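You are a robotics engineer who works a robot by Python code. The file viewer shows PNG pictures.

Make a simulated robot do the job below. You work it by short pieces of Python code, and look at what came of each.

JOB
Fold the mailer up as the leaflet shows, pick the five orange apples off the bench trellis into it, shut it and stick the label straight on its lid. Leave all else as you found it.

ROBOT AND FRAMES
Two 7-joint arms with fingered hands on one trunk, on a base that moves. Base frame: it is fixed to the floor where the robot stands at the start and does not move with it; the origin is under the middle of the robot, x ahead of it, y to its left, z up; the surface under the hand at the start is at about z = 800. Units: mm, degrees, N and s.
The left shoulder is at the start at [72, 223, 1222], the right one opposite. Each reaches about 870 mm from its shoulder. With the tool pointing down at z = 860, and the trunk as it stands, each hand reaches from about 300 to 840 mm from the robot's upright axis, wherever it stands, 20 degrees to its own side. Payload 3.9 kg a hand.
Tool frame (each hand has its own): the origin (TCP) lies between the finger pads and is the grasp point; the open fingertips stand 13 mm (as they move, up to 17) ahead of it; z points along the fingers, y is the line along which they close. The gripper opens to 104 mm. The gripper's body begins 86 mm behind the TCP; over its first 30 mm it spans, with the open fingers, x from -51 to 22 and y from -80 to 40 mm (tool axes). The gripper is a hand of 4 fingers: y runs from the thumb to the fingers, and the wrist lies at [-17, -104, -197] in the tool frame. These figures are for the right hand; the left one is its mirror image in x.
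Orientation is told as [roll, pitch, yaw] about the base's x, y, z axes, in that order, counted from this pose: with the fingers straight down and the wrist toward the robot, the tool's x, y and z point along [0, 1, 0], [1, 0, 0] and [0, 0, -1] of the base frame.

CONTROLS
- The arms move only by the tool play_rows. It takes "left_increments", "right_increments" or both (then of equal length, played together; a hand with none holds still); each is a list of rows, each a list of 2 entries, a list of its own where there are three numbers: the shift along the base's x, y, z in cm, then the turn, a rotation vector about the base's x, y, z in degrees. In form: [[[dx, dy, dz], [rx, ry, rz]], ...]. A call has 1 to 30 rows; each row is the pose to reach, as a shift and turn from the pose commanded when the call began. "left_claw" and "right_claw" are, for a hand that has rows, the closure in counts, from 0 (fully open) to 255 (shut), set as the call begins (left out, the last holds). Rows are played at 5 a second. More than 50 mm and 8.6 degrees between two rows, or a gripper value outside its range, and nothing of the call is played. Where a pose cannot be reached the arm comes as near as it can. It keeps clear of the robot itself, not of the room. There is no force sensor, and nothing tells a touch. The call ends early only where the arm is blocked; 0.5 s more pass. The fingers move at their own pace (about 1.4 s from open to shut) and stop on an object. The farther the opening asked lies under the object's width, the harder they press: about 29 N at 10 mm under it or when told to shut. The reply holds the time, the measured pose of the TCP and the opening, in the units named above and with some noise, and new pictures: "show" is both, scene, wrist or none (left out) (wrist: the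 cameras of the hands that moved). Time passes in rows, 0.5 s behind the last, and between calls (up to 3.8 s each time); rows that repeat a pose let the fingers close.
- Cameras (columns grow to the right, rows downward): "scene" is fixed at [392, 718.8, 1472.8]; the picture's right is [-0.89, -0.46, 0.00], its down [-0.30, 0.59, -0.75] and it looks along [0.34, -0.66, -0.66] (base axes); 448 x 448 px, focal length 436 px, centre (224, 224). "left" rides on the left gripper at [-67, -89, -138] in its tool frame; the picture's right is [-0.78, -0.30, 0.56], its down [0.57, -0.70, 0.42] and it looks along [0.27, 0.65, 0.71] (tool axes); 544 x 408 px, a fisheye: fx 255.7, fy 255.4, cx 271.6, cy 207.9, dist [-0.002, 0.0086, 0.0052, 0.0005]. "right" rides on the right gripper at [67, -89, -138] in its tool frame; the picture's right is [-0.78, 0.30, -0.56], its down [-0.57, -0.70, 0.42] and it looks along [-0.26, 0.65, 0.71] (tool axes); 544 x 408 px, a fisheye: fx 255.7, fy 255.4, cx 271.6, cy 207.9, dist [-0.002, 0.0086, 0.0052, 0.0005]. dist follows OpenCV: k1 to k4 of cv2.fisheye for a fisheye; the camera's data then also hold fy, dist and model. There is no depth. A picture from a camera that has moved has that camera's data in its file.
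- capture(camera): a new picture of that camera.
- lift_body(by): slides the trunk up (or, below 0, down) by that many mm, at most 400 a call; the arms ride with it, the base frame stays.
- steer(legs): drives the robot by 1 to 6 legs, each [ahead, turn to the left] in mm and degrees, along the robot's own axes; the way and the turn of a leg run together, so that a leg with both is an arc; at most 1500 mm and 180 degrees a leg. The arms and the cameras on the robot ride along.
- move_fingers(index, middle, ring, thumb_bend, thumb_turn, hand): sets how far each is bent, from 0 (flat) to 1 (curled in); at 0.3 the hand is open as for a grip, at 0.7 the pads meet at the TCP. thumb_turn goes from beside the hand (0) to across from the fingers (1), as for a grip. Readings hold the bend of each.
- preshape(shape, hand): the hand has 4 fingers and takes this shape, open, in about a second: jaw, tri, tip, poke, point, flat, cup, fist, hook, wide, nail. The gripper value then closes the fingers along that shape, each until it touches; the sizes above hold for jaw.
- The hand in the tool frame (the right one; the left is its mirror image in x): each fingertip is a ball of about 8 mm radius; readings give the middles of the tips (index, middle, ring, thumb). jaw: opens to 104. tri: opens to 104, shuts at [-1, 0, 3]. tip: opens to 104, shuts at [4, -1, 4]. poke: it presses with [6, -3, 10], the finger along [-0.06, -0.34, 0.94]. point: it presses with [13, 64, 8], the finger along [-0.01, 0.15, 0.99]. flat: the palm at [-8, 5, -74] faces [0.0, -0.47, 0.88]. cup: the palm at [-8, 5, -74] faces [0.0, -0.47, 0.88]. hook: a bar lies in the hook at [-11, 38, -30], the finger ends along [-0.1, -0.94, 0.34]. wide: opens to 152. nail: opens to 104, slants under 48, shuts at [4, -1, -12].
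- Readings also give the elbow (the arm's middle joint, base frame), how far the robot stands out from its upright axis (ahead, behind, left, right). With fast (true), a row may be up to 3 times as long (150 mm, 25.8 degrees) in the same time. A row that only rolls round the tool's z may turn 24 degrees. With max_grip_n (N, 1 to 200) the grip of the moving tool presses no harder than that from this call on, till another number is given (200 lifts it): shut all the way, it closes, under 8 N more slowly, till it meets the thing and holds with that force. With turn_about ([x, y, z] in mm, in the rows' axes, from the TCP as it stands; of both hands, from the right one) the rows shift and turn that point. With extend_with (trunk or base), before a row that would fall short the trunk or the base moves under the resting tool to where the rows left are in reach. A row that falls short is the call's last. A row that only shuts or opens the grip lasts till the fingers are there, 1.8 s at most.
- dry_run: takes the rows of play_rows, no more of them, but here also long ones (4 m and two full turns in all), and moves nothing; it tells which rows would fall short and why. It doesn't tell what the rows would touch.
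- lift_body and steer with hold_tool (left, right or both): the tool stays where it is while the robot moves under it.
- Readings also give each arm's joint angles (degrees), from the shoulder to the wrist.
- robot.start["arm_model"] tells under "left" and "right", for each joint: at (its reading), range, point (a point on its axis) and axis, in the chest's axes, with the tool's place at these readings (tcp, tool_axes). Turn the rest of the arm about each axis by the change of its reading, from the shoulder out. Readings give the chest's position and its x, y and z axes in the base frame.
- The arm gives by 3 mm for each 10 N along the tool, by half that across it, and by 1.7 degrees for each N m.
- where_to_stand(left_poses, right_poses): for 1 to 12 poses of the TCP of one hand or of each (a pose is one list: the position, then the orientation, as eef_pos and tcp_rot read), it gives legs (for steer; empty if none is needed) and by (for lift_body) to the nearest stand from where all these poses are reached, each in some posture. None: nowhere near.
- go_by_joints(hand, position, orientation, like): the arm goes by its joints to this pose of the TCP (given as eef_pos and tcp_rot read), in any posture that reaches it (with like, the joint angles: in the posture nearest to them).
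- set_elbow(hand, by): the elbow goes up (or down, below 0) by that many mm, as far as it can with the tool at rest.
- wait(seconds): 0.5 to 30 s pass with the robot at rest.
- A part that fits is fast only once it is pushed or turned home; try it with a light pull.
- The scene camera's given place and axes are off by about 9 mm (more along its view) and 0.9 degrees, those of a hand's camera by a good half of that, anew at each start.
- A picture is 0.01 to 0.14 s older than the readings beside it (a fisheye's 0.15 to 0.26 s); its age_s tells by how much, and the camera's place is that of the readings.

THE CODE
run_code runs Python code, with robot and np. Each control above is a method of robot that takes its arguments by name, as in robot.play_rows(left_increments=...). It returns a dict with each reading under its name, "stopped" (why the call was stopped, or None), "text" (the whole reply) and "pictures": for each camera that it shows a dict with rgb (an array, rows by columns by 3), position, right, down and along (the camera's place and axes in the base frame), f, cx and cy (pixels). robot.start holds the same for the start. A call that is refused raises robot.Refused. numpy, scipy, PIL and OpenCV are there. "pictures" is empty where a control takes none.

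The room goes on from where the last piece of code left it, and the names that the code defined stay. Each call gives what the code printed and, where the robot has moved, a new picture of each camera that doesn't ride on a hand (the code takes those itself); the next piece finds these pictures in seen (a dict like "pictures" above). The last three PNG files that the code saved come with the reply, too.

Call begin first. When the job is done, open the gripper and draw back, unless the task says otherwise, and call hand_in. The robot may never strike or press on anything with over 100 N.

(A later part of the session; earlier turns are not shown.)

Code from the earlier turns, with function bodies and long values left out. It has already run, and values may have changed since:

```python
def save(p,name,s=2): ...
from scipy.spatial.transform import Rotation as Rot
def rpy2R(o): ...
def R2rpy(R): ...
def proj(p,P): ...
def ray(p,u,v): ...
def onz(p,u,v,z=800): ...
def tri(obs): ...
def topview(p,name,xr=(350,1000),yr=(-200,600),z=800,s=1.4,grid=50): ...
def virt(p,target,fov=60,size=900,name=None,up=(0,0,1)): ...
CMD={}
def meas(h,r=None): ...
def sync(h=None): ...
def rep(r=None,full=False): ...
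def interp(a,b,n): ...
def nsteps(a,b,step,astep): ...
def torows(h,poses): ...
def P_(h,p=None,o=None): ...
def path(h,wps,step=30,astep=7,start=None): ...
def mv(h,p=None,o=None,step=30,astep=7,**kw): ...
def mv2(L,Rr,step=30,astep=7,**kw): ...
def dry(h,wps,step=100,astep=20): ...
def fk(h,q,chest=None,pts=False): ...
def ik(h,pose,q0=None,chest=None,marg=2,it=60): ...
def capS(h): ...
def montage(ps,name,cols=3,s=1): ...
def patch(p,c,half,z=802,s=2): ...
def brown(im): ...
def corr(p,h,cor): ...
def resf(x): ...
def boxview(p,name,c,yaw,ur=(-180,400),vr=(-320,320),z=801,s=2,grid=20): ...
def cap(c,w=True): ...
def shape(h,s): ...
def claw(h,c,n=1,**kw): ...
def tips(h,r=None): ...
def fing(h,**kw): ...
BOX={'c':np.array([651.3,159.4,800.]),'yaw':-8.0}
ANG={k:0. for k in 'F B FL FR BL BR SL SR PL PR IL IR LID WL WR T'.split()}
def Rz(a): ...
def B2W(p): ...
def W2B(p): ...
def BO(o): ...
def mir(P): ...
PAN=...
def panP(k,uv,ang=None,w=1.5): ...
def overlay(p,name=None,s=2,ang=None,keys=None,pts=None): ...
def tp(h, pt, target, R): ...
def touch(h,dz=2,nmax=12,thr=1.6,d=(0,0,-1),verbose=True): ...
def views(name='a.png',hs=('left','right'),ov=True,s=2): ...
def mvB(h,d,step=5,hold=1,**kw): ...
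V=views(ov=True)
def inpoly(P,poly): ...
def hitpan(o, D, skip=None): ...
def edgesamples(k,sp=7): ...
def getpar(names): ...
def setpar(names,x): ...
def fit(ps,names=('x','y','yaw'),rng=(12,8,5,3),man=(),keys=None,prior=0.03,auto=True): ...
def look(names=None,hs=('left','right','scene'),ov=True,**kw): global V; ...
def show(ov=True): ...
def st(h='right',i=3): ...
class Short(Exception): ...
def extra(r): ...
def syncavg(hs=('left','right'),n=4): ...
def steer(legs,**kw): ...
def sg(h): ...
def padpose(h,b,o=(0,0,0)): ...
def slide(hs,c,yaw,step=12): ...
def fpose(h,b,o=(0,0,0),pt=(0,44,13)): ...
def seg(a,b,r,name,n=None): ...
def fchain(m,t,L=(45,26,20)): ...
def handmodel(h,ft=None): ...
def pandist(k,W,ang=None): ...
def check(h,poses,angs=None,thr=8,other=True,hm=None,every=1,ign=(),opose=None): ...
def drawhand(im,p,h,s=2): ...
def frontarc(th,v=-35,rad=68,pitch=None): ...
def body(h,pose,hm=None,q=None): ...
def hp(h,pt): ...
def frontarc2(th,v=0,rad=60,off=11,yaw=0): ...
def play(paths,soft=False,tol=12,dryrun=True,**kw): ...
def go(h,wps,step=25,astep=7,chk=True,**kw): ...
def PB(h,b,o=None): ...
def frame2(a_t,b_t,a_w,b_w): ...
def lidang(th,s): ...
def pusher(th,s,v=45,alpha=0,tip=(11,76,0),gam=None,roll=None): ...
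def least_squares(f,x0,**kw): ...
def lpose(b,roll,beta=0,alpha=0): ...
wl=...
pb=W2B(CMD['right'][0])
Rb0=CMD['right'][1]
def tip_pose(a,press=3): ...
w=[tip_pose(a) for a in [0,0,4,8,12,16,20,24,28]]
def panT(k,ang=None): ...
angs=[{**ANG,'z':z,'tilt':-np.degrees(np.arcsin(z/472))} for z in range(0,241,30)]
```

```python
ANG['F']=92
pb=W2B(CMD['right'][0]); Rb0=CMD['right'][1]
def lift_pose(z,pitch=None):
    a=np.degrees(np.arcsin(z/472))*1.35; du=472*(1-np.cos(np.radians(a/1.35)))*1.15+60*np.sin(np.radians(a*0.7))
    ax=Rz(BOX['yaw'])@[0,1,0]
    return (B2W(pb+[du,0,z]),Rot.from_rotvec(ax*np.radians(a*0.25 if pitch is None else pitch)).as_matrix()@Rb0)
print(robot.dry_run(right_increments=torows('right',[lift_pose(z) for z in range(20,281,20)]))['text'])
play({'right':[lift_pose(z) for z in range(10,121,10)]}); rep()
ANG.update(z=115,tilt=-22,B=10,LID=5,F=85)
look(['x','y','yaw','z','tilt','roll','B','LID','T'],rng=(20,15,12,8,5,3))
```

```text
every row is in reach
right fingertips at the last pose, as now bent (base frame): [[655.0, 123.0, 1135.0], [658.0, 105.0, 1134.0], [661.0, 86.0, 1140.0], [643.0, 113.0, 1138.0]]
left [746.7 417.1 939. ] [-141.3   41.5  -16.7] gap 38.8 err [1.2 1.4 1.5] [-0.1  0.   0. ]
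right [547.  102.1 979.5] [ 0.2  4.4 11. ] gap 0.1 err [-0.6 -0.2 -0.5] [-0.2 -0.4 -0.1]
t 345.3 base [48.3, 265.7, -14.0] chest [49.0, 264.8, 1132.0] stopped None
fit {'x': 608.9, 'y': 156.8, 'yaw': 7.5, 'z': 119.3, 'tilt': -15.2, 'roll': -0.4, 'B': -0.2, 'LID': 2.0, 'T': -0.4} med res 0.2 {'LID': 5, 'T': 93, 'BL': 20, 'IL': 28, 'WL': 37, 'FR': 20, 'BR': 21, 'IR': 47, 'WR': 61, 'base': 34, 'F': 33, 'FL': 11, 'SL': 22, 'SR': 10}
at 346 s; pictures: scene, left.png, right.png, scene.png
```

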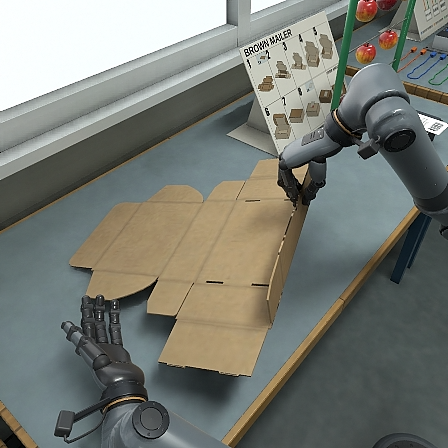

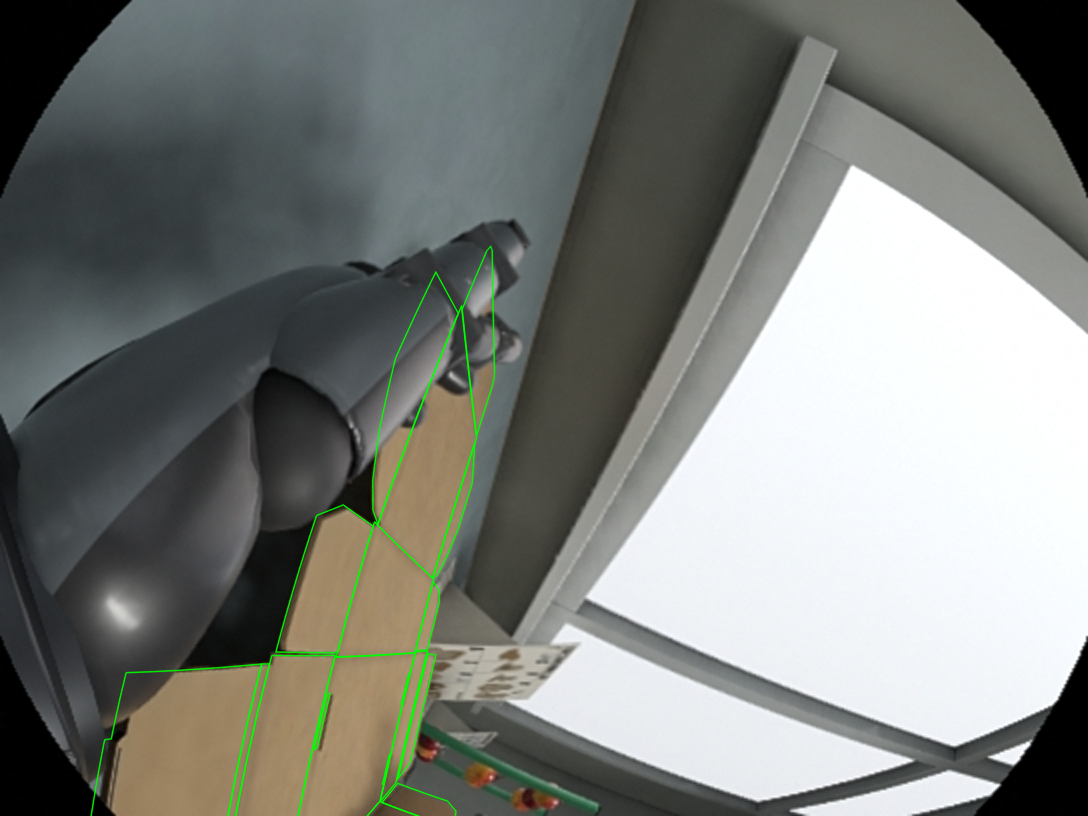

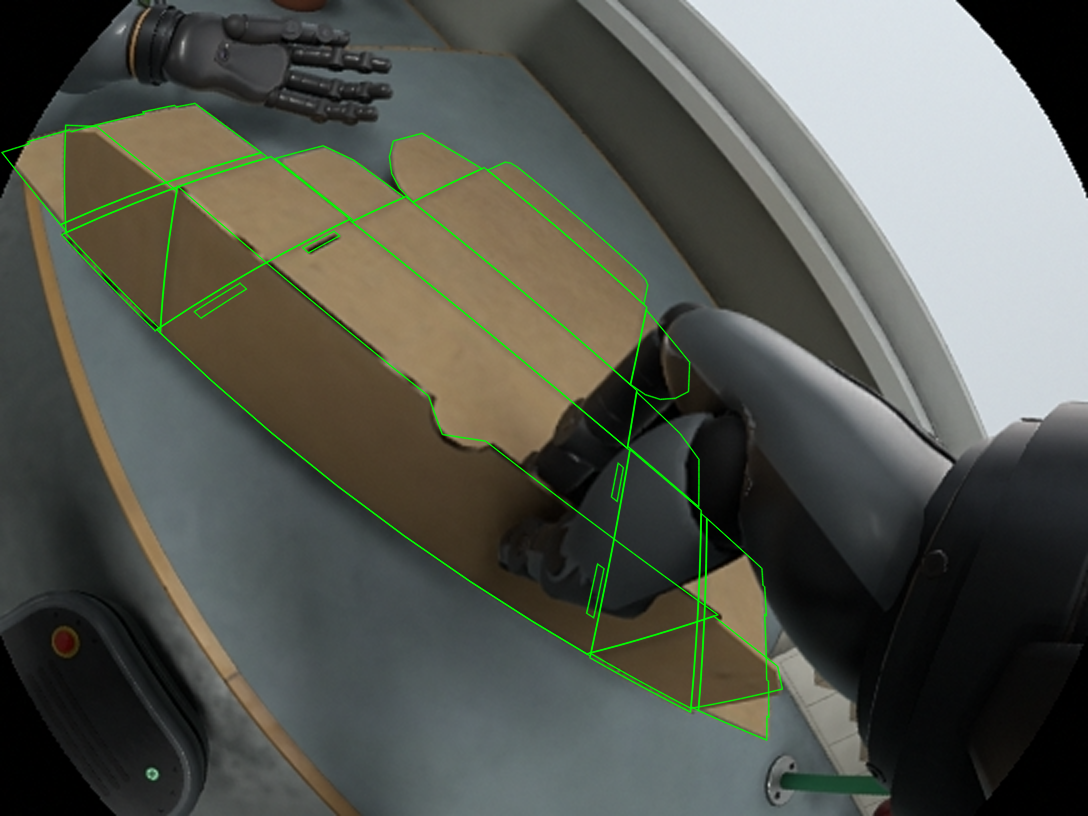

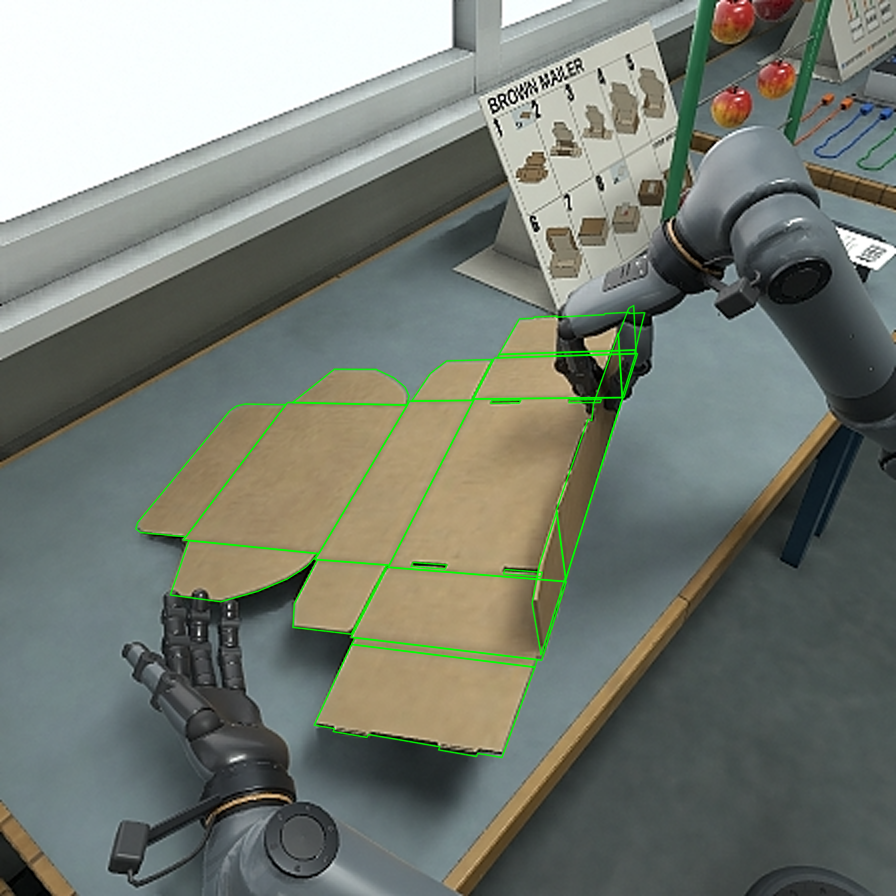

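```python
go('left',[lpose([215,218,68],0,35,-12)])
def lift_pose(z):
    a=np.degrees(np.arcsin(z/472)); du=472*(1-np.cos(np.radians(a)))+60*np.sin(np.radians(a*0.8))
    ax=Rz(BY0)@[0,1,0]
    return (BC0+Rz(BY0)@(pb+[du,0,z-60*(1-np.cos(np.radians(a*0.8)))]),Rot.from_rotvec(ax*np.radians(a*0.6)).as_matrix()@Rb0)
BC0=np.array([586,152,800.]);BY0=7.1
w=[lift_pose(z) for z in range(130,271,10)]
play({'right':w}); rep()
BOX['c'][:2]=(BC0+Rz(BY0)@[85,0,0])[:2]; ANG.update(z=268,tilt=-35,B=0,LID=2,T=0,F=88)
look(['x','y','yaw','z','tilt','roll','B','LID'],rng=(20,15,12,8,5,3))
```

```text
check left 5 {} q [  8.  18.  23.  94.  94. -54. 110.]
left [768.5 443.8 927.7] [-179.9   50.7  -47.9] gap 38.7 err [-0.7 -0.1  0.9] [ 0.1 -0.  -0.5]
right [ 627.2  111.4 1120.5] [ 1.7 20.4 11.3] gap 0.1 err [-0.4 -0.9 -2.5] [ 0.1 -0.3 -0.1]
t 350.7 base [48.3, 265.7, -14.0] chest [48.8, 264.6, 1130.0] stopped None
fit {'x': 673.3, 'y': 163.8, 'yaw': 7.8, 'z': 268.2, 'tilt': -35.5, 'roll': -0.1, 'B': -0.5, 'LID': 2.7} med res 0.46 {'F': 61, 'LID': 5, 'T': 86, 'BL': 29, 'FR': 15, 'IR': 38, 'WR': 36, 'base': 61, 'FL': 22, 'SL': 20, 'IL': 31, 'WL': 36, 'SR': 11, 'BR': 18}
at 351 s; pictures: scene, left.png, right.png, scene.png
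```

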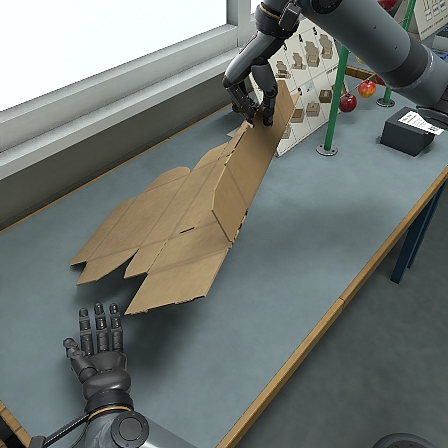

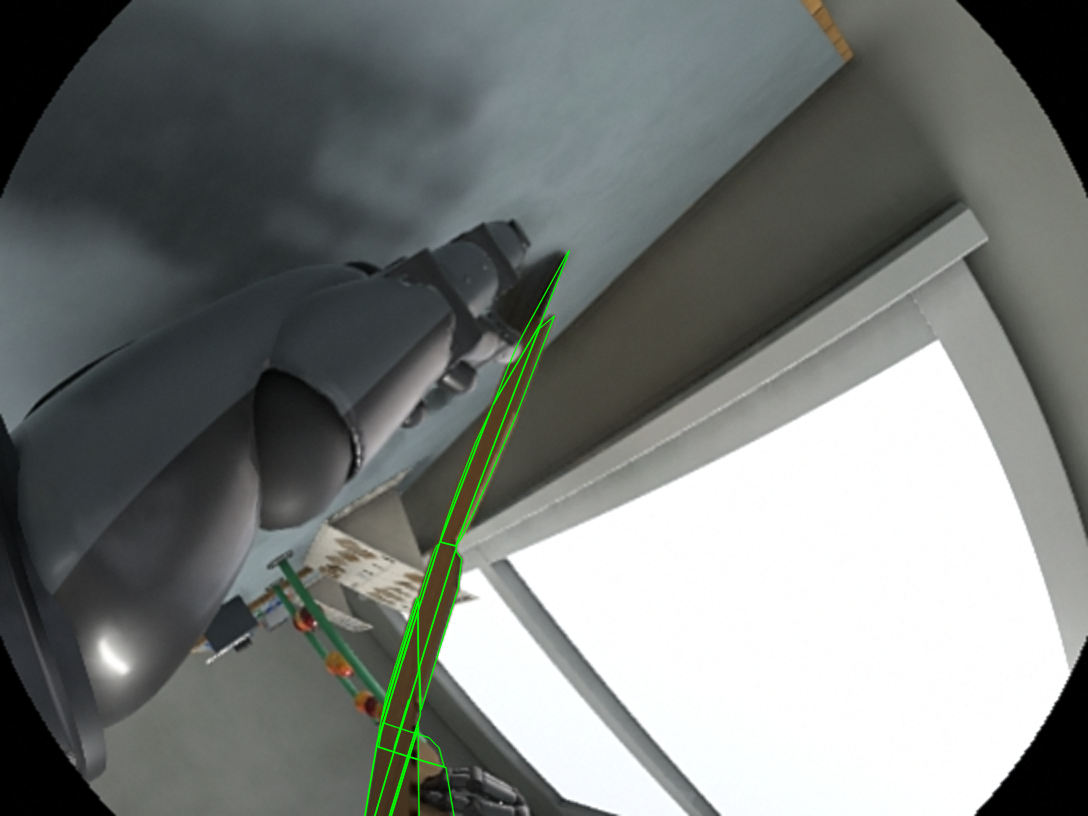

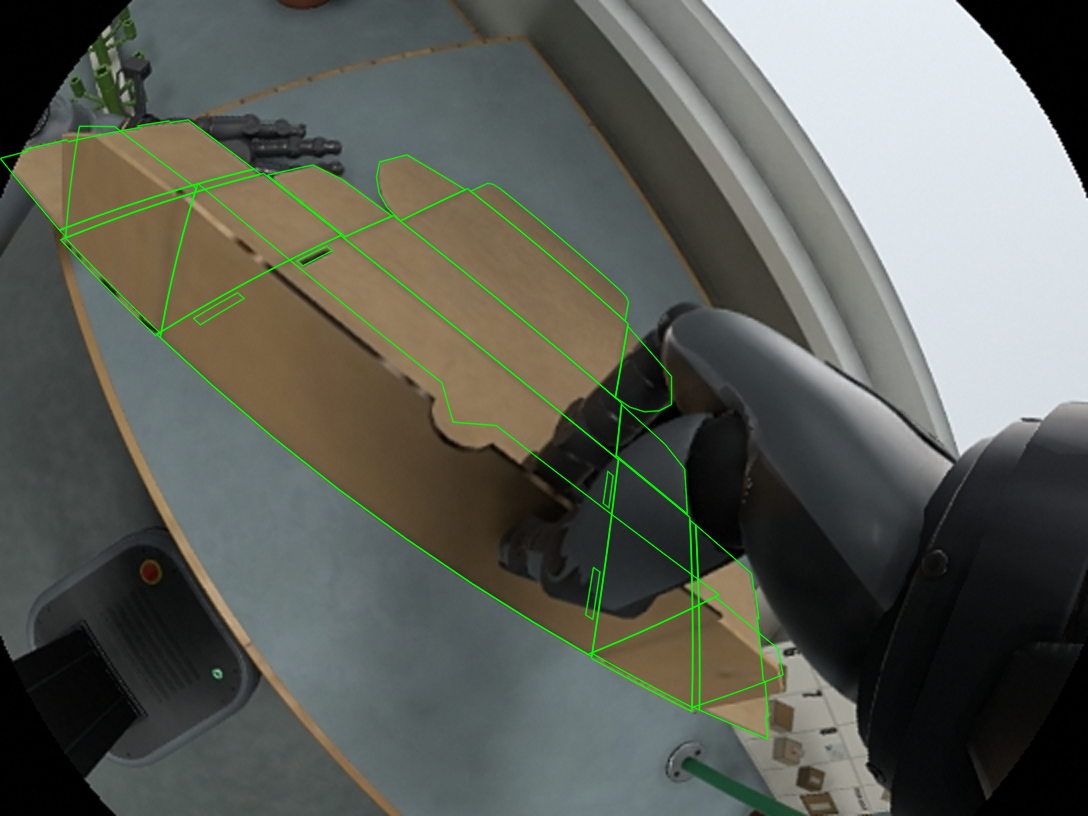

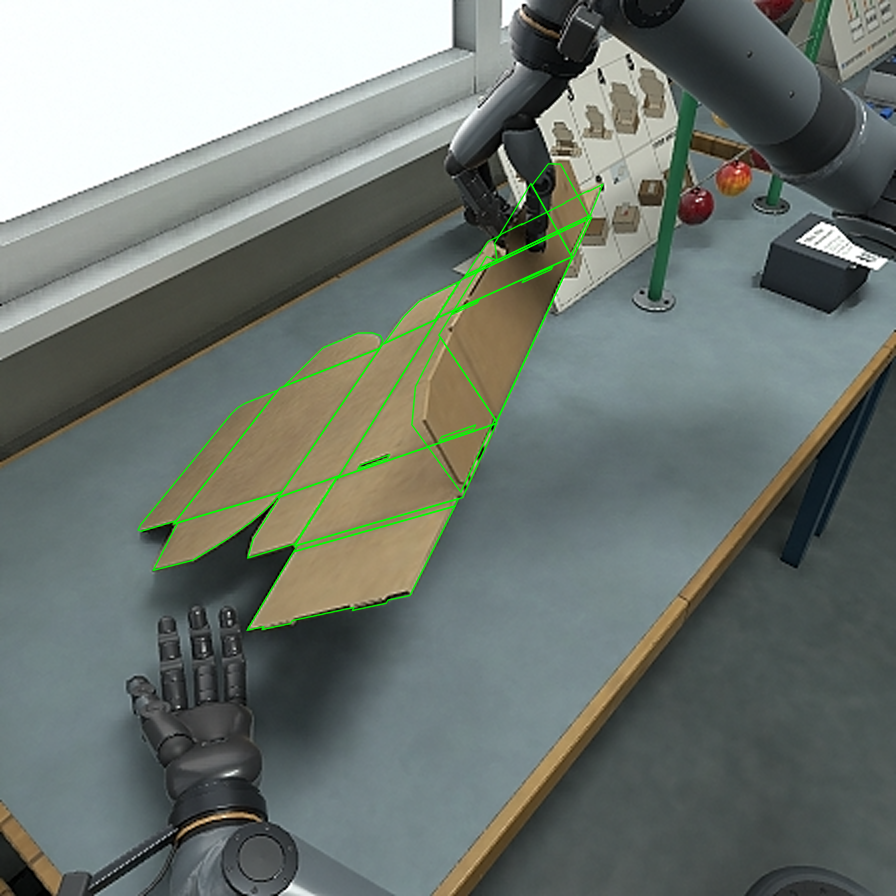

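```python
ANG['F']=80
wl=path('left',[lpose([132,130,66],0,20,-11),lpose([135,48,66],0,4,-11)],step=20); check('left',wl,thr=12)
play({'left':wl}); rep(full=True)
look(['x','y','yaw','z','tilt'])
print(tips('left'))
```

```text
check left 10 {'WL/thumb0': (6.3, 9), 'IL/fore': (7.5, 9)} q [ 37.  21.  14.  55. 103. -76.  94.]
left [802.8 280.1 925.5] [179.9  49.7 -78.4] gap 38.7 err [1.5 0.1 1.6] [ 0.   0.1 -0.1]
   j [37.3, 20.4, 14.3, 53.9, 103.0, -76.7, 94.1] elb [396.2, 494.9, 941.4] bend [0.2, 0.2, 0.2, 0.35, 0.0] tips [[-13.7, 70.9, -3.0], [11.2, 77.9, 0.7], [36.5, 73.9, -5.9], [-41.2, 55.6, -46.7]]
right [ 628.1  111.9 1121.8] [ 1.7 20.3 11.2] gap 0.1 err [ 0.5 -0.4 -1.2] [ 0.1 -0.4 -0.2]
   j [81.9, 25.7, -34.1, 80.4, 66.6, -111.4, 34.3] elb [356.9, -70.1, 1139.3] bend [0.7, 0.71, 0.72, 0.69, 1.0] tips [[6.9, 4.2, 3.7], [-10.8, 4.3, 3.1], [-30.5, 3.7, -1.0], [0.7, -10.0, 3.3]]
t 353.6 base [48.3, 265.7, -14.1] chest [49.2, 264.3, 1129.9] stopped None
fit {'x': 673.3, 'y': 163.1, 'yaw': 8.0, 'z': 269.2, 'tilt': -35.5} med res 0.44 {'F': 61, 'LID': 5, 'T': 109, 'BL': 6, 'WL': 39, 'FR': 35, 'BR': 22, 'IR': 46, 'WR': 34, 'base': 63, 'FL': 22, 'SL': 19, 'IL': 41, 'SR': 12}
[[823.7 239.5 868.2]
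 [800.8 227.3 865.3]
 [774.5 229.6 864.1]
 [841.8 287.5 851.6]]
at 354 s; pictures: scene, left.png, right.png, scene.png
```

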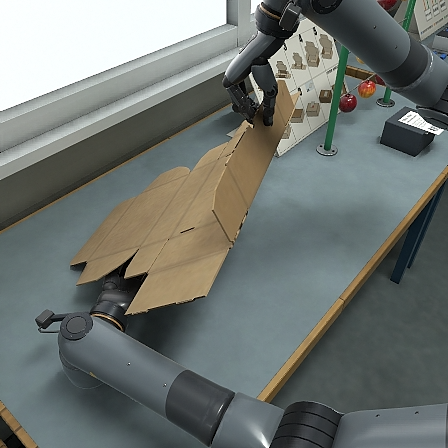

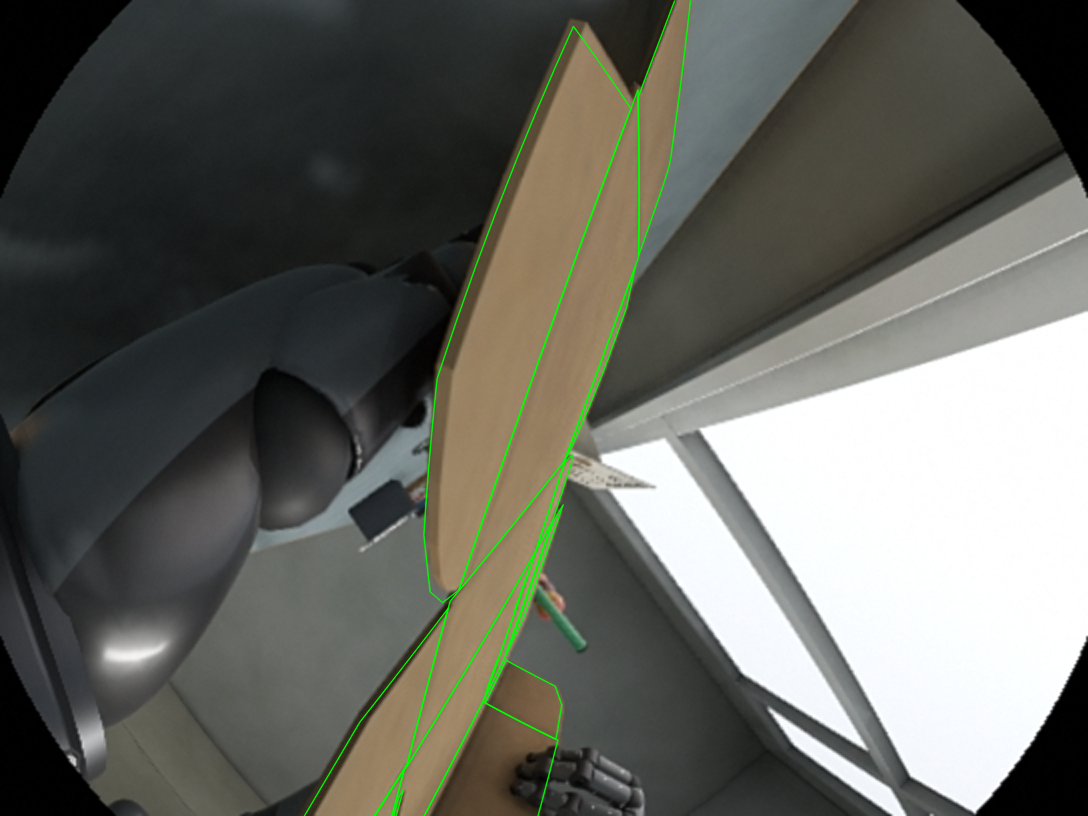

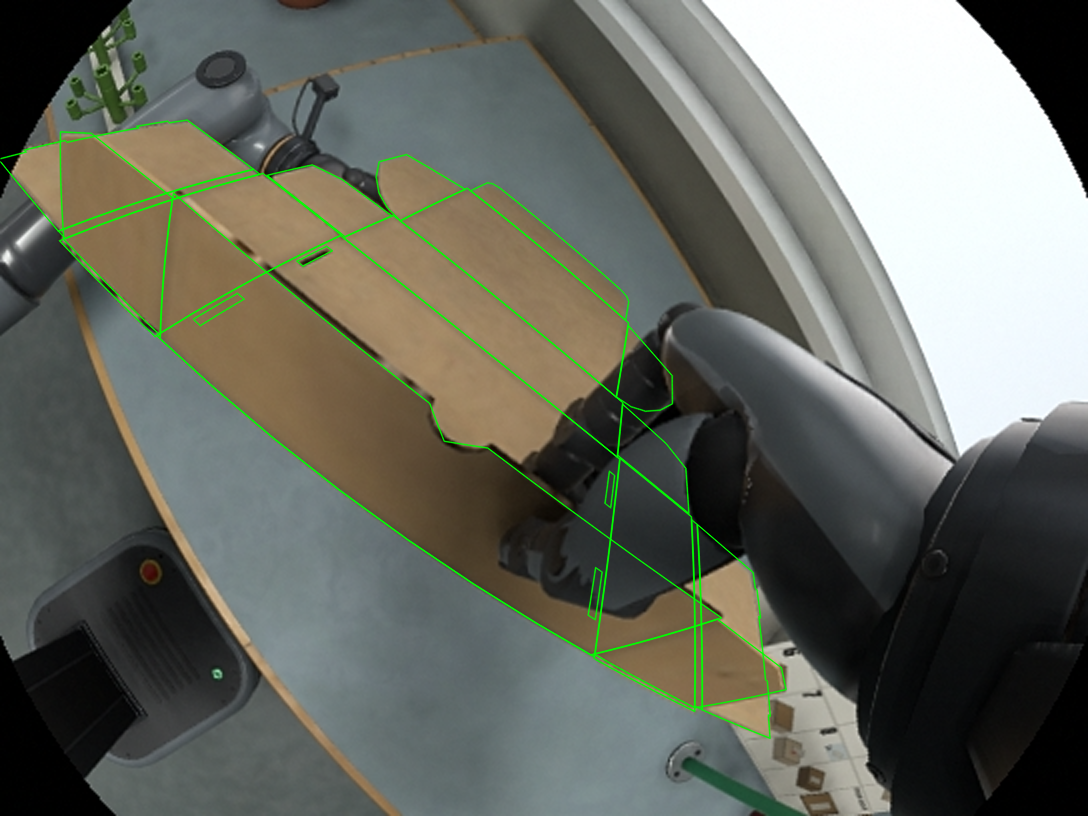

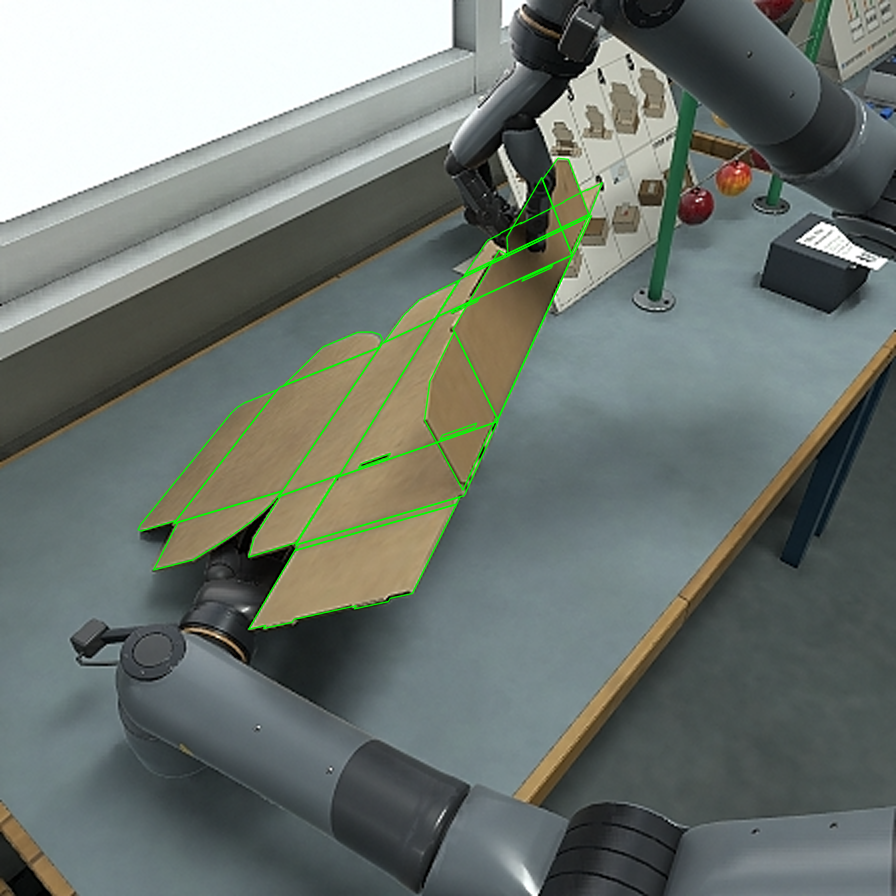

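```python
sv=(BOX['c'].copy(),BOX['yaw'],dict(ANG))
cand=lpose([135,68,66],0,4,-11)
def lowerstate(z):
    du=87*(z/269)**2
    t1=-np.degrees(np.arcsin(z/472)); t2=np.degrees(np.arctan2(75-z,222+82-du)); return du,max(t1,t2)
for z in [269,240,210,180,150,120,90,60,30,0]:
    du,t=lowerstate(z); BOX['c']=BC0+Rz(BY0)@[du,0,0]; BOX['yaw']=7.5; ANG.update(z=z,tilt=t,LID=0)
    print(z,round(t),end=' '); check('left',[cand],thr=20,other=False)
BOX['c'],BOX['yaw']=sv[:2]; ANG.update(sv[2])
```

```text
269 -35 check left 1 {'LID/indextip': (17.7, 0), 'LID/thumb1': (16.3, 0), 'WL/thumb0': (7.6, 0), 'WL/thumb1': (13.6, 0)} q [ 35.  22.  15.  56. 104. -78.  95.]
240 -31 check left 1 {'LID/index2': (15.7, 0), 'LID/index3': (9.9, 0), 'LID/indextip': (6.5, 0), 'LID/thumb1': (7.7, 0), 'IL/fore': (16.5, 0), 'WL/palm': (18.3, 0), 'WL/thumb0': (-2.9, 0), 'WL/thumb1': (3.1, 0)} q [ 35.  22.  15.  56. 104. -78.  95.]
210 -26 check left 1 {'LID/index1': (12.2, 0), 'LID/index2': (4.3, 0), 'LID/index3': (-1.6, 0), 'LID/indextip': (-5.1, 0), 'LID/middle2': (15.6, 0), 'LID/middle3': (11.2, 0), 'LID/middletip': (8.5, 0), 'LID/thumb1': (-0.7, 0), 'IL/fore': (15.2, 0), 'WL/index1': (12.0, 0), 'WL/index2': (10.8, 0), 'WL/index3': (16.7, 0), 'WL/palm': (6.5, 0), 'WL/thumb0': (-13.8, 0), 'WL/thumb1': (-7.8, 0)} q [ 35.  22.  15.  56. 104. -78.  95.]
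180 -22 check left 1 {'LID/index1': (5.4, 0), 'LID/index2': (-2.6, 0), 'LID/index3': (-8.7, 0), 'LID/indextip': (-6.8, 0), 'LID/middle1': (12.9, 0), 'LID/middle2': (7.0, 0), 'LID/middle3': (2.4, 0), 'LID/middletip': (-0.3, 0), 'LID/ring2': (17.6, 0), 'LID/ring3': (13.2, 0), 'LID/ringtip': (10.5, 0), 'LID/thumb1': (-3.8, 0), 'IL/fore': (17.0, 0), 'WL/index1': (5.1, 0), 'WL/index2': (4.3, 0), 'WL/index3': (13.6, 0), 'WL/middle1': (13.3, 0), 'WL/middle2': (14.3, 0), 'WL/palm': (-0.9, 0), 'WL/thumb0': (-15.1, 0), 'WL/thumb1': (-11.4, 0)} q [ 35.  22.  15.  56. 104. -78.  95.]
150 -15 check left 1 {'LID/index1': (8.3, 0), 'LID/index2': (0.5, 0), 'LID/index3': (-5.7, 0), 'LID/indextip': (-9.3, 0), 'LID/middle1': (13.6, 0), 'LID/middle2': (7.6, 0), 'LID/middle3': (2.9, 0), 'LID/middletip': (0.1, 0), 'LID/ring2': (15.6, 0), 'LID/ring3': (11.1, 0), 'LID/ringtip': (8.3, 0), 'LID/thumb1': (0.3, 0), 'WL/index1': (8.1, 0), 'WL/index2': (7.3, 0), 'WL/index3': (15.0, 0), 'WL/middle1': (13.9, 0), 'WL/middle2': (15.0, 0), 'WL/ring1': (19.7, 0), 'WL/palm': (0.8, 0), 'WL/thumb0': (-16.4, 0), 'WL/thumb1': (-10.0, 0)} q [ 35.  22.  15.  56. 104. -78.  95.]
120 -9 check left 1 {'LID/index1': (10.9, 0), 'LID/index2': (3.3, 0), 'LID/index3': (-2.9, 0), 'LID/indextip': (-6.5, 0), 'LID/middle1': (13.9, 0), 'LID/middle2': (7.9, 0), 'LID/middle3': (3.3, 0), 'LID/middletip': (0.4, 0), 'LID/ring1': (18.7, 0), 'LID/ring2': (13.4, 0), 'LID/ring3': (8.7, 0), 'LID/ringtip': (5.9, 0), 'LID/thumb1': (5.3, 0), 'WL/index1': (10.2, 0), 'WL/index2': (10.0, 0), 'WL/index3': (16.4, 0), 'WL/middle1': (14.1, 0), 'WL/middle2': (15.3, 0), 'WL/ring1': (17.5, 0), 'WL/ring2': (18.5, 0), 'WL/palm': (2.1, 0), 'WL/thumb0': (-13.0, 0), 'WL/thumb1': (-6.2, 0)} q [ 35.  22.  15.  56. 104. -78.  95.]
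90 -3 check left 1 {'LID/index1': (13.2, 0), 'LID/index2': (5.9, 0), 'LID/index3': (-0.3, 0), 'LID/indextip': (-3.8, 0), 'LID/middle1': (13.9, 0), 'LID/middle2': (8.1, 0), 'LID/middle3': (3.4, 0), 'LID/middletip': (0.6, 0), 'LID/ring1': (16.3, 0), 'LID/ring2': (10.9, 0), 'LID/ring3': (6.2, 0), 'LID/ringtip': (3.4, 0), 'LID/thumb1': (10.3, 0), 'WL/index1': (11.9, 0), 'WL/index2': (12.2, 0), 'WL/index3': (17.9, 0), 'WL/middle1': (14.1, 0), 'WL/middle2': (15.4, 0), 'WL/ring1': (14.9, 0), 'WL/ring2': (16.2, 0), 'WL/palm': (3.1, 0), 'WL/thumb0': (-9.8, 0), 'WL/thumb1': (-2.5, 0)} q [ 35.  22.  15.  56. 104. -78.  95.]
60 3 check left 1 {'LID/index1': (15.1, 0), 'LID/index2': (8.1, 0), 'LID/index3': (2.2, 0), 'LID/indextip': (-1.3, 0), 'LID/middle1': (13.6, 0), 'LID/middle2': (8.0, 0), 'LID/middle3': (3.4, 0), 'LID/middletip': (0.6, 0), 'LID/ring1': (13.7, 0), 'LID/ring2': (8.3, 0), 'LID/ring3': (3.7, 0), 'LID/ringtip': (0.8, 0), 'LID/thumb1': (15.0, 0), 'WL/index1': (13.2, 0), 'WL/index2': (14.1, 0), 'WL/index3': (19.4, 0), 'WL/middle1': (13.7, 0), 'WL/middle2': (15.1, 0), 'WL/ring1': (12.1, 0), 'WL/ring2': (13.7, 0), 'WL/palm': (3.9, 0), 'WL/thumb0': (-7.5, 0), 'WL/thumb1': (0.9, 0)} q [ 35.  22.  15.  56. 104. -78.  95.]
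30 8 check left 1 {'LID/index1': (16.7, 0), 'LID/index2': (10.1, 0), 'LID/index3': (4.4, 0), 'LID/indextip': (1.0, 0), 'LID/middle1': (13.1, 0), 'LID/middle2': (7.7, 0), 'LID/middle3': (3.3, 0), 'LID/middletip': (0.6, 0), 'LID/ring1': (10.9, 0), 'LID/ring2': (5.7, 0), 'LID/ring3': (1.0, 0), 'LID/ringtip': (-1.8, 0), 'LID/thumb1': (19.4, 0), 'WL/index1': (14.3, 0), 'WL/index2': (15.8, 0), 'WL/middle1': (13.2, 0), 'WL/middle2': (14.6, 0), 'WL/ring1': (9.3, 0), 'WL/ring2': (11.0, 0), 'WL/ring3': (19.7, 0), 'WL/palm': (2.7, 0), 'WL/thumb0': (-5.4, 0), 'WL/thumb1': (4.1, 0)} q [ 35.  22.  15.  56. 104. -78.  95.]
0 14 check left 1 {'LID/index1': (18.0, 0), 'LID/index2': (11.9, 0), 'LID/index3': (6.4, 0), 'LID/indextip': (3.1, 0), 'LID/middle1': (12.4, 0), 'LID/middle2': (7.3, 0), 'LID/middle3': (3.0, 0), 'LID/middletip': (0.4, 0), 'LID/ring1': (8.0, 0), 'LID/ring2': (2.9, 0), 'LID/ring3': (-1.6, 0), 'LID/ringtip': (-4.3, 0), 'WL/index1': (15.1, 0), 'WL/index2': (17.3, 0), 'WL/middle1': (12.4, 0), 'WL/middle2': (13.9, 0), 'WL/ring1': (6.4, 0), 'WL/ring2': (8.3, 0), 'WL/ring3': (18.3, 0), 'WL/palm': (-0.5, 0), 'WL/thumb0': (-3.3, 0), 'WL/thumb1': (7.0, 0)} q [ 35.  22.  15.  56. 104. -78.  95.]
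at 354 s; pictures: none, as the robot has not moved
```

```python
play({'left':path('left',[cand],10)})
r=fing('left',index=0.27,middle=0.27,ring=0.27); print(r['left_fingertips'])
def lower_pose(z):
    du,t=lowerstate(z); a=-t*0.8
    ax=Rz(BY0)@[0,1,0]
    return (BC0+Rz(BY0)@(pb+[du+60*np.sin(np.radians(a)),0,z-60*(1-np.cos(np.radians(a)))]),Rot.from_rotvec(ax*np.radians(a*0.75)).as_matrix()@Rb0)
play({'right':[lower_pose(z) for z in range(260,119,-10)]})
du,t=lowerstate(120); BOX['c']=BC0+Rz(BY0)@[du,0,0]; ANG.update(z=120,tilt=-6,LID=0,F=88)
look(['x','y','yaw','z','tilt','roll'],rng=(20,15,12,8,5,3))
```

```text
[[-13.1, 62.6, 2.2], [10.7, 65.1, 3.0], [34.7, 63.3, -1.2], [-41.2, 55.6, -46.7]]
fit {'x': 605.3, 'y': 160.8, 'yaw': 7.2, 'z': 120.4, 'tilt': -6.7, 'roll': 1.6} med res 0.51 {'F': 48, 'T': 68, 'BL': 13, 'WL': 44, 'FR': 31, 'BR': 21, 'IR': 62, 'base': 40, 'LID': 4, 'FL': 12, 'SL': 22, 'IL': 34, 'SR': 10, 'WR': 34}
at 360 s; pictures: scene, left.png, right.png, scene.png
```

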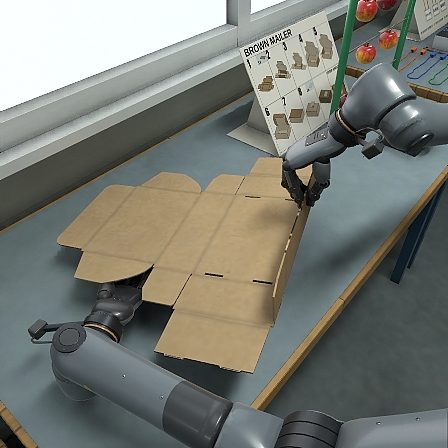

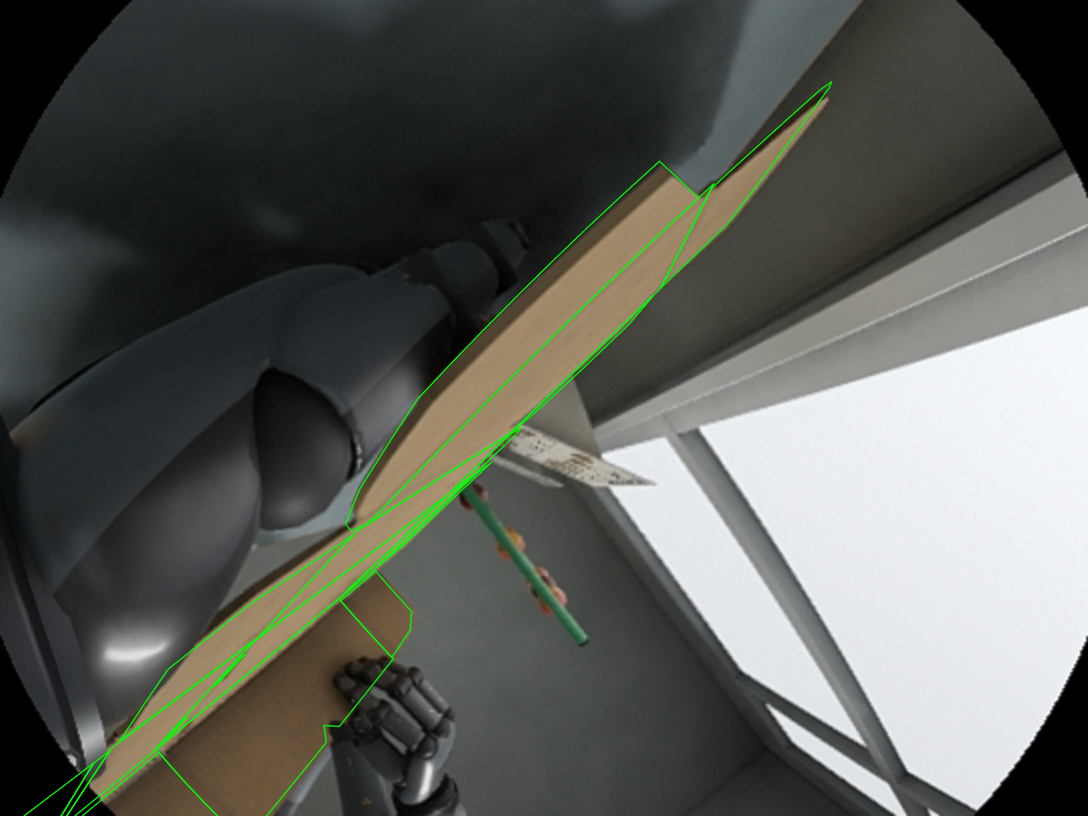

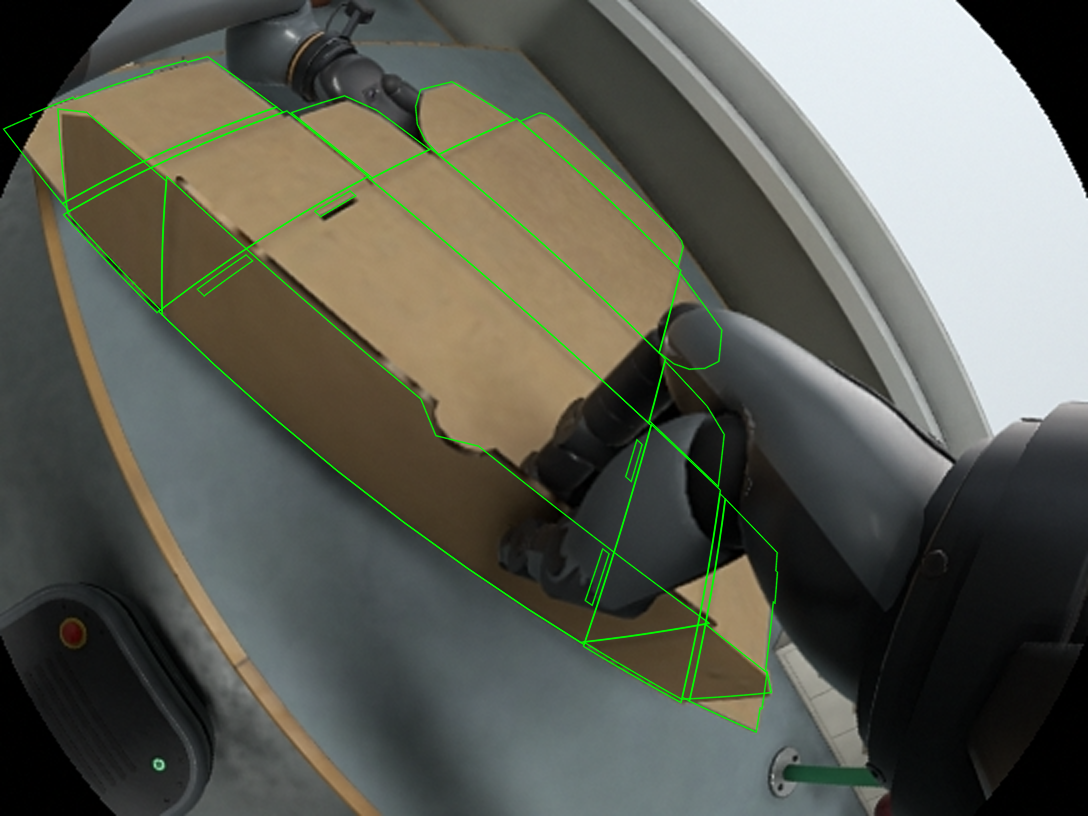

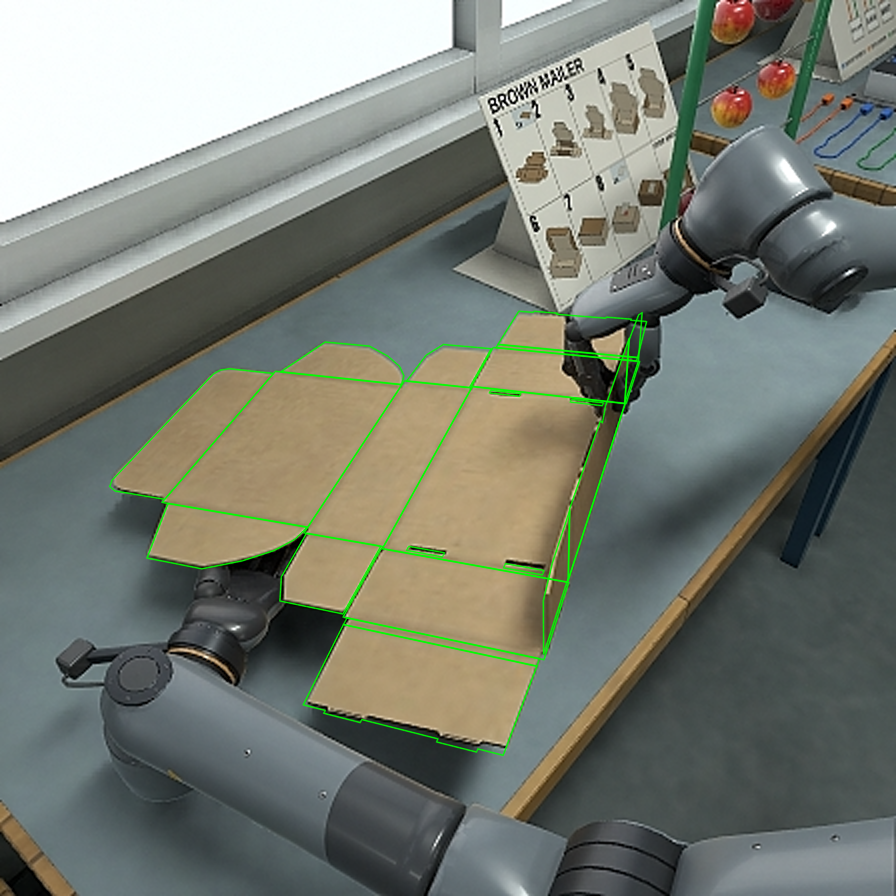

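```python
play({'right':[lower_pose(z) for z in list(range(110,0,-10))+[3,1]]})
BOX['c']=BC0.copy(); ANG.update(z=0,tilt=15,roll=0,F=88)
claw('right',150,2)
look(['x','y','yaw','tilt'],rng=(20,15,12,8,5,3))
print(W2B(tips('left')),W2B(tips('right')))
```

```text
fit {'x': 585.8, 'y': 149.8, 'yaw': 9.2, 'tilt': 15.9} med res 0.85 {'F': 25, 'FR': 15, 'BR': 20, 'IR': 50, 'BL': 13, 'IL': 54, 'WL': 28, 'LID': 1, 'T': 33, 'FL': 5, 'WR': 30}
[[249.   72.8  77. ]
 [224.6  69.4  77. ]
 [200.4  70.6  71.6]
 [274.8 115.9  51.8]] [[ -61.2  -30.2   60.7]
 [ -61.   -50.1   60.8]
 [ -60.6  -71.6   65.2]
 [-120.   -41.3   53.4]]
at 365 s; pictures: scene, left.png, right.png, scene.png
```

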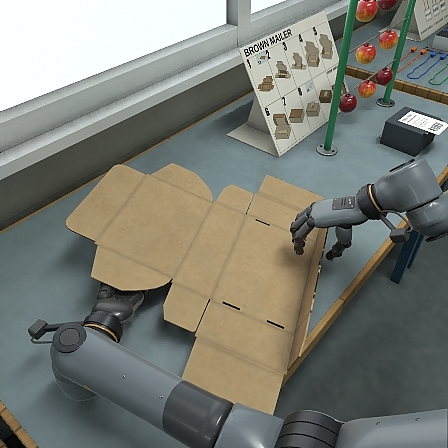

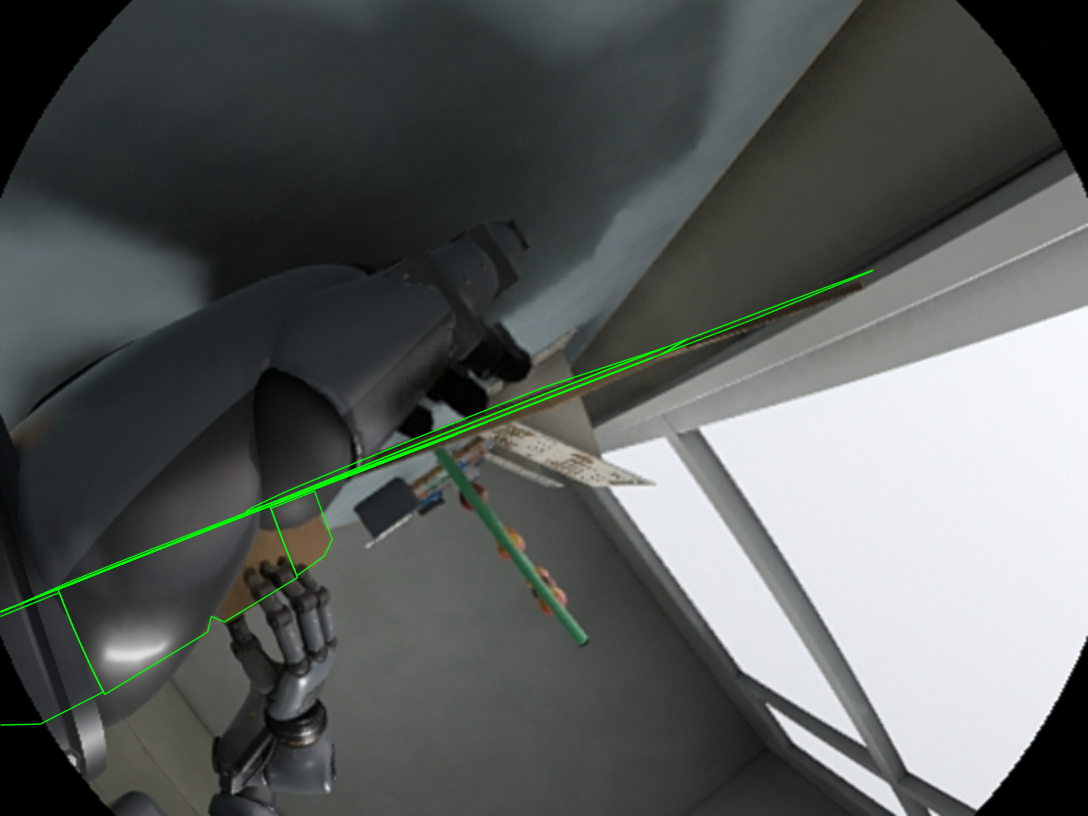

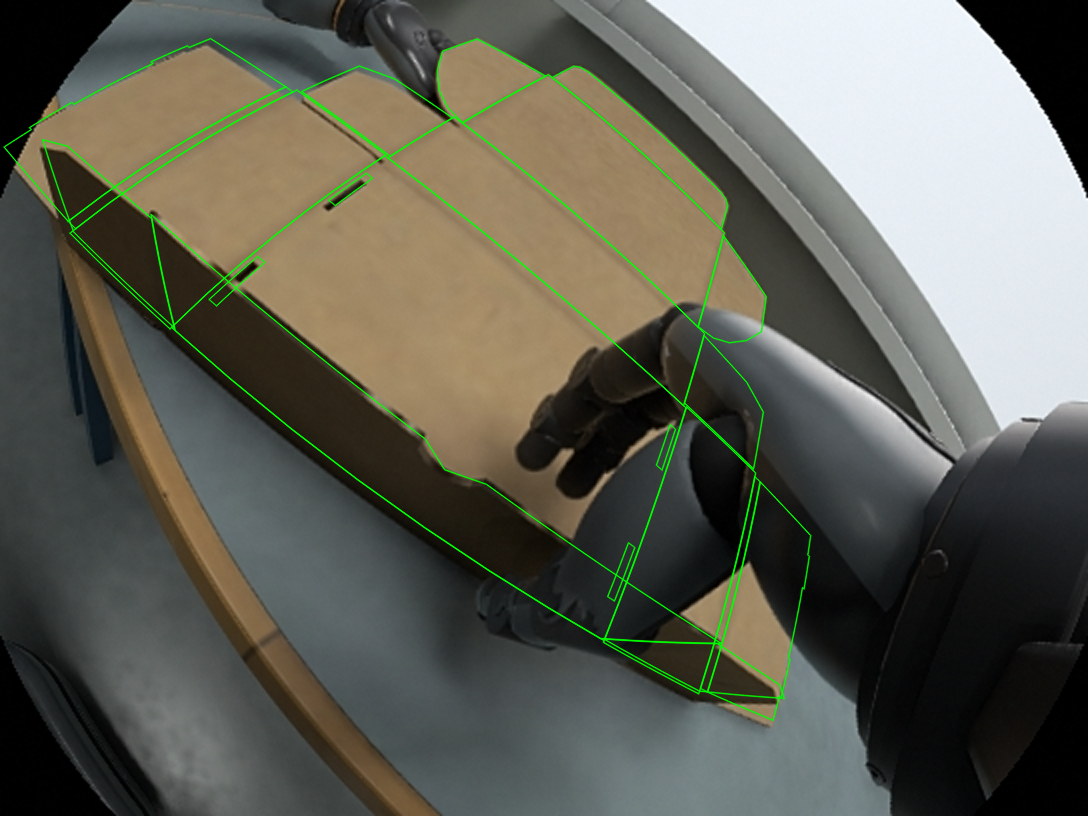

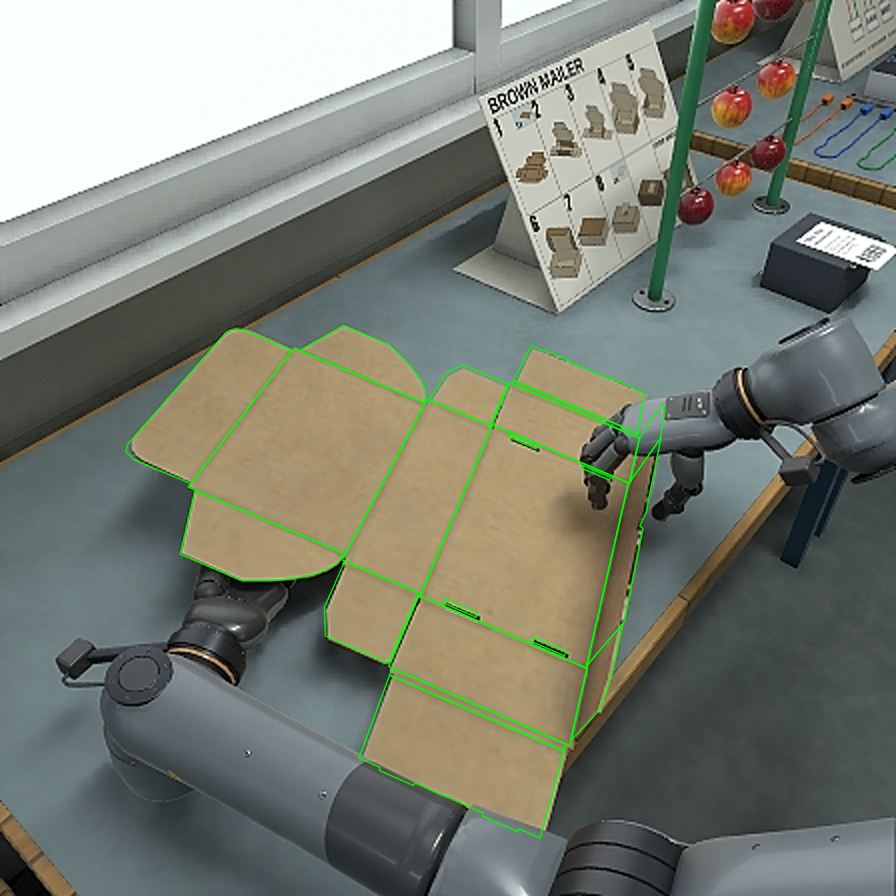

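```python
fit(list(V.values()),['x','y','yaw','tilt','B','LID','roll','z'])
LT=np.array([11,65,3.])
go('right',[PB('right',[-85,-45,110],[0,0,0]),PB('right',[-10,-25,110],[0,0,50]),PB('right',[-5,-15,60],[0,0,70])],astep=8)
claw('right',30,1)
go('left',[lpose([222,55,80],20,3,-8)],step=10,astep=4)
look(['x','y','yaw','tilt','B','LID','roll','z'])
```

```text
fit {'x': 583.5, 'y': 150.6, 'yaw': 9.1, 'tilt': 14.2, 'B': 2.0, 'LID': 1.4, 'roll': -0.1, 'z': 0.3} med res 0.39 {'F': 25, 'FR': 15, 'BR': 19, 'IR': 51, 'BL': 13, 'IL': 49, 'WL': 27, 'LID': 1, 'T': 32, 'FL': 5, 'WR': 29}
check right 13 {'F/thumb2': (4.8, 0), 'F/thumbtip': (3.9, 0)} q [ 56.  41. -52.  98.  90. -68. -36.]
check left 6 {'LID/indextip': (-5.2, 5), 'LID/middle3': (1.0, 5), 'LID/middletip': (-3.8, 5), 'LID/ring2': (2.5, 0), 'LID/ring3': (-4.5, 0), 'LID/ringtip': (-8.5, 0), 'WL/thumb0': (-1.4, 5), 'LID/index3': (-1.1, 5), 'LID/index2': (6.0, 5), 'WL/thumb1': (7.8, 5)} q [ 37.  20.  17.  53. 104. -80.  72.]
fit {'x': 565.0, 'y': 137.6, 'yaw': 8.9, 'tilt': 14.4, 'B': 1.9, 'LID': 1.2, 'roll': -0.4, 'z': 1.1} med res 0.46 {'F': 59, 'T': 41, 'BL': 12, 'WL': 32, 'FR': 23, 'BR': 27, 'IR': 48, 'WR': 31, 'FL': 21, 'IL': 64, 'LID': 1}
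at 372 s; pictures: scene, left.png, right.png, scene.png
```

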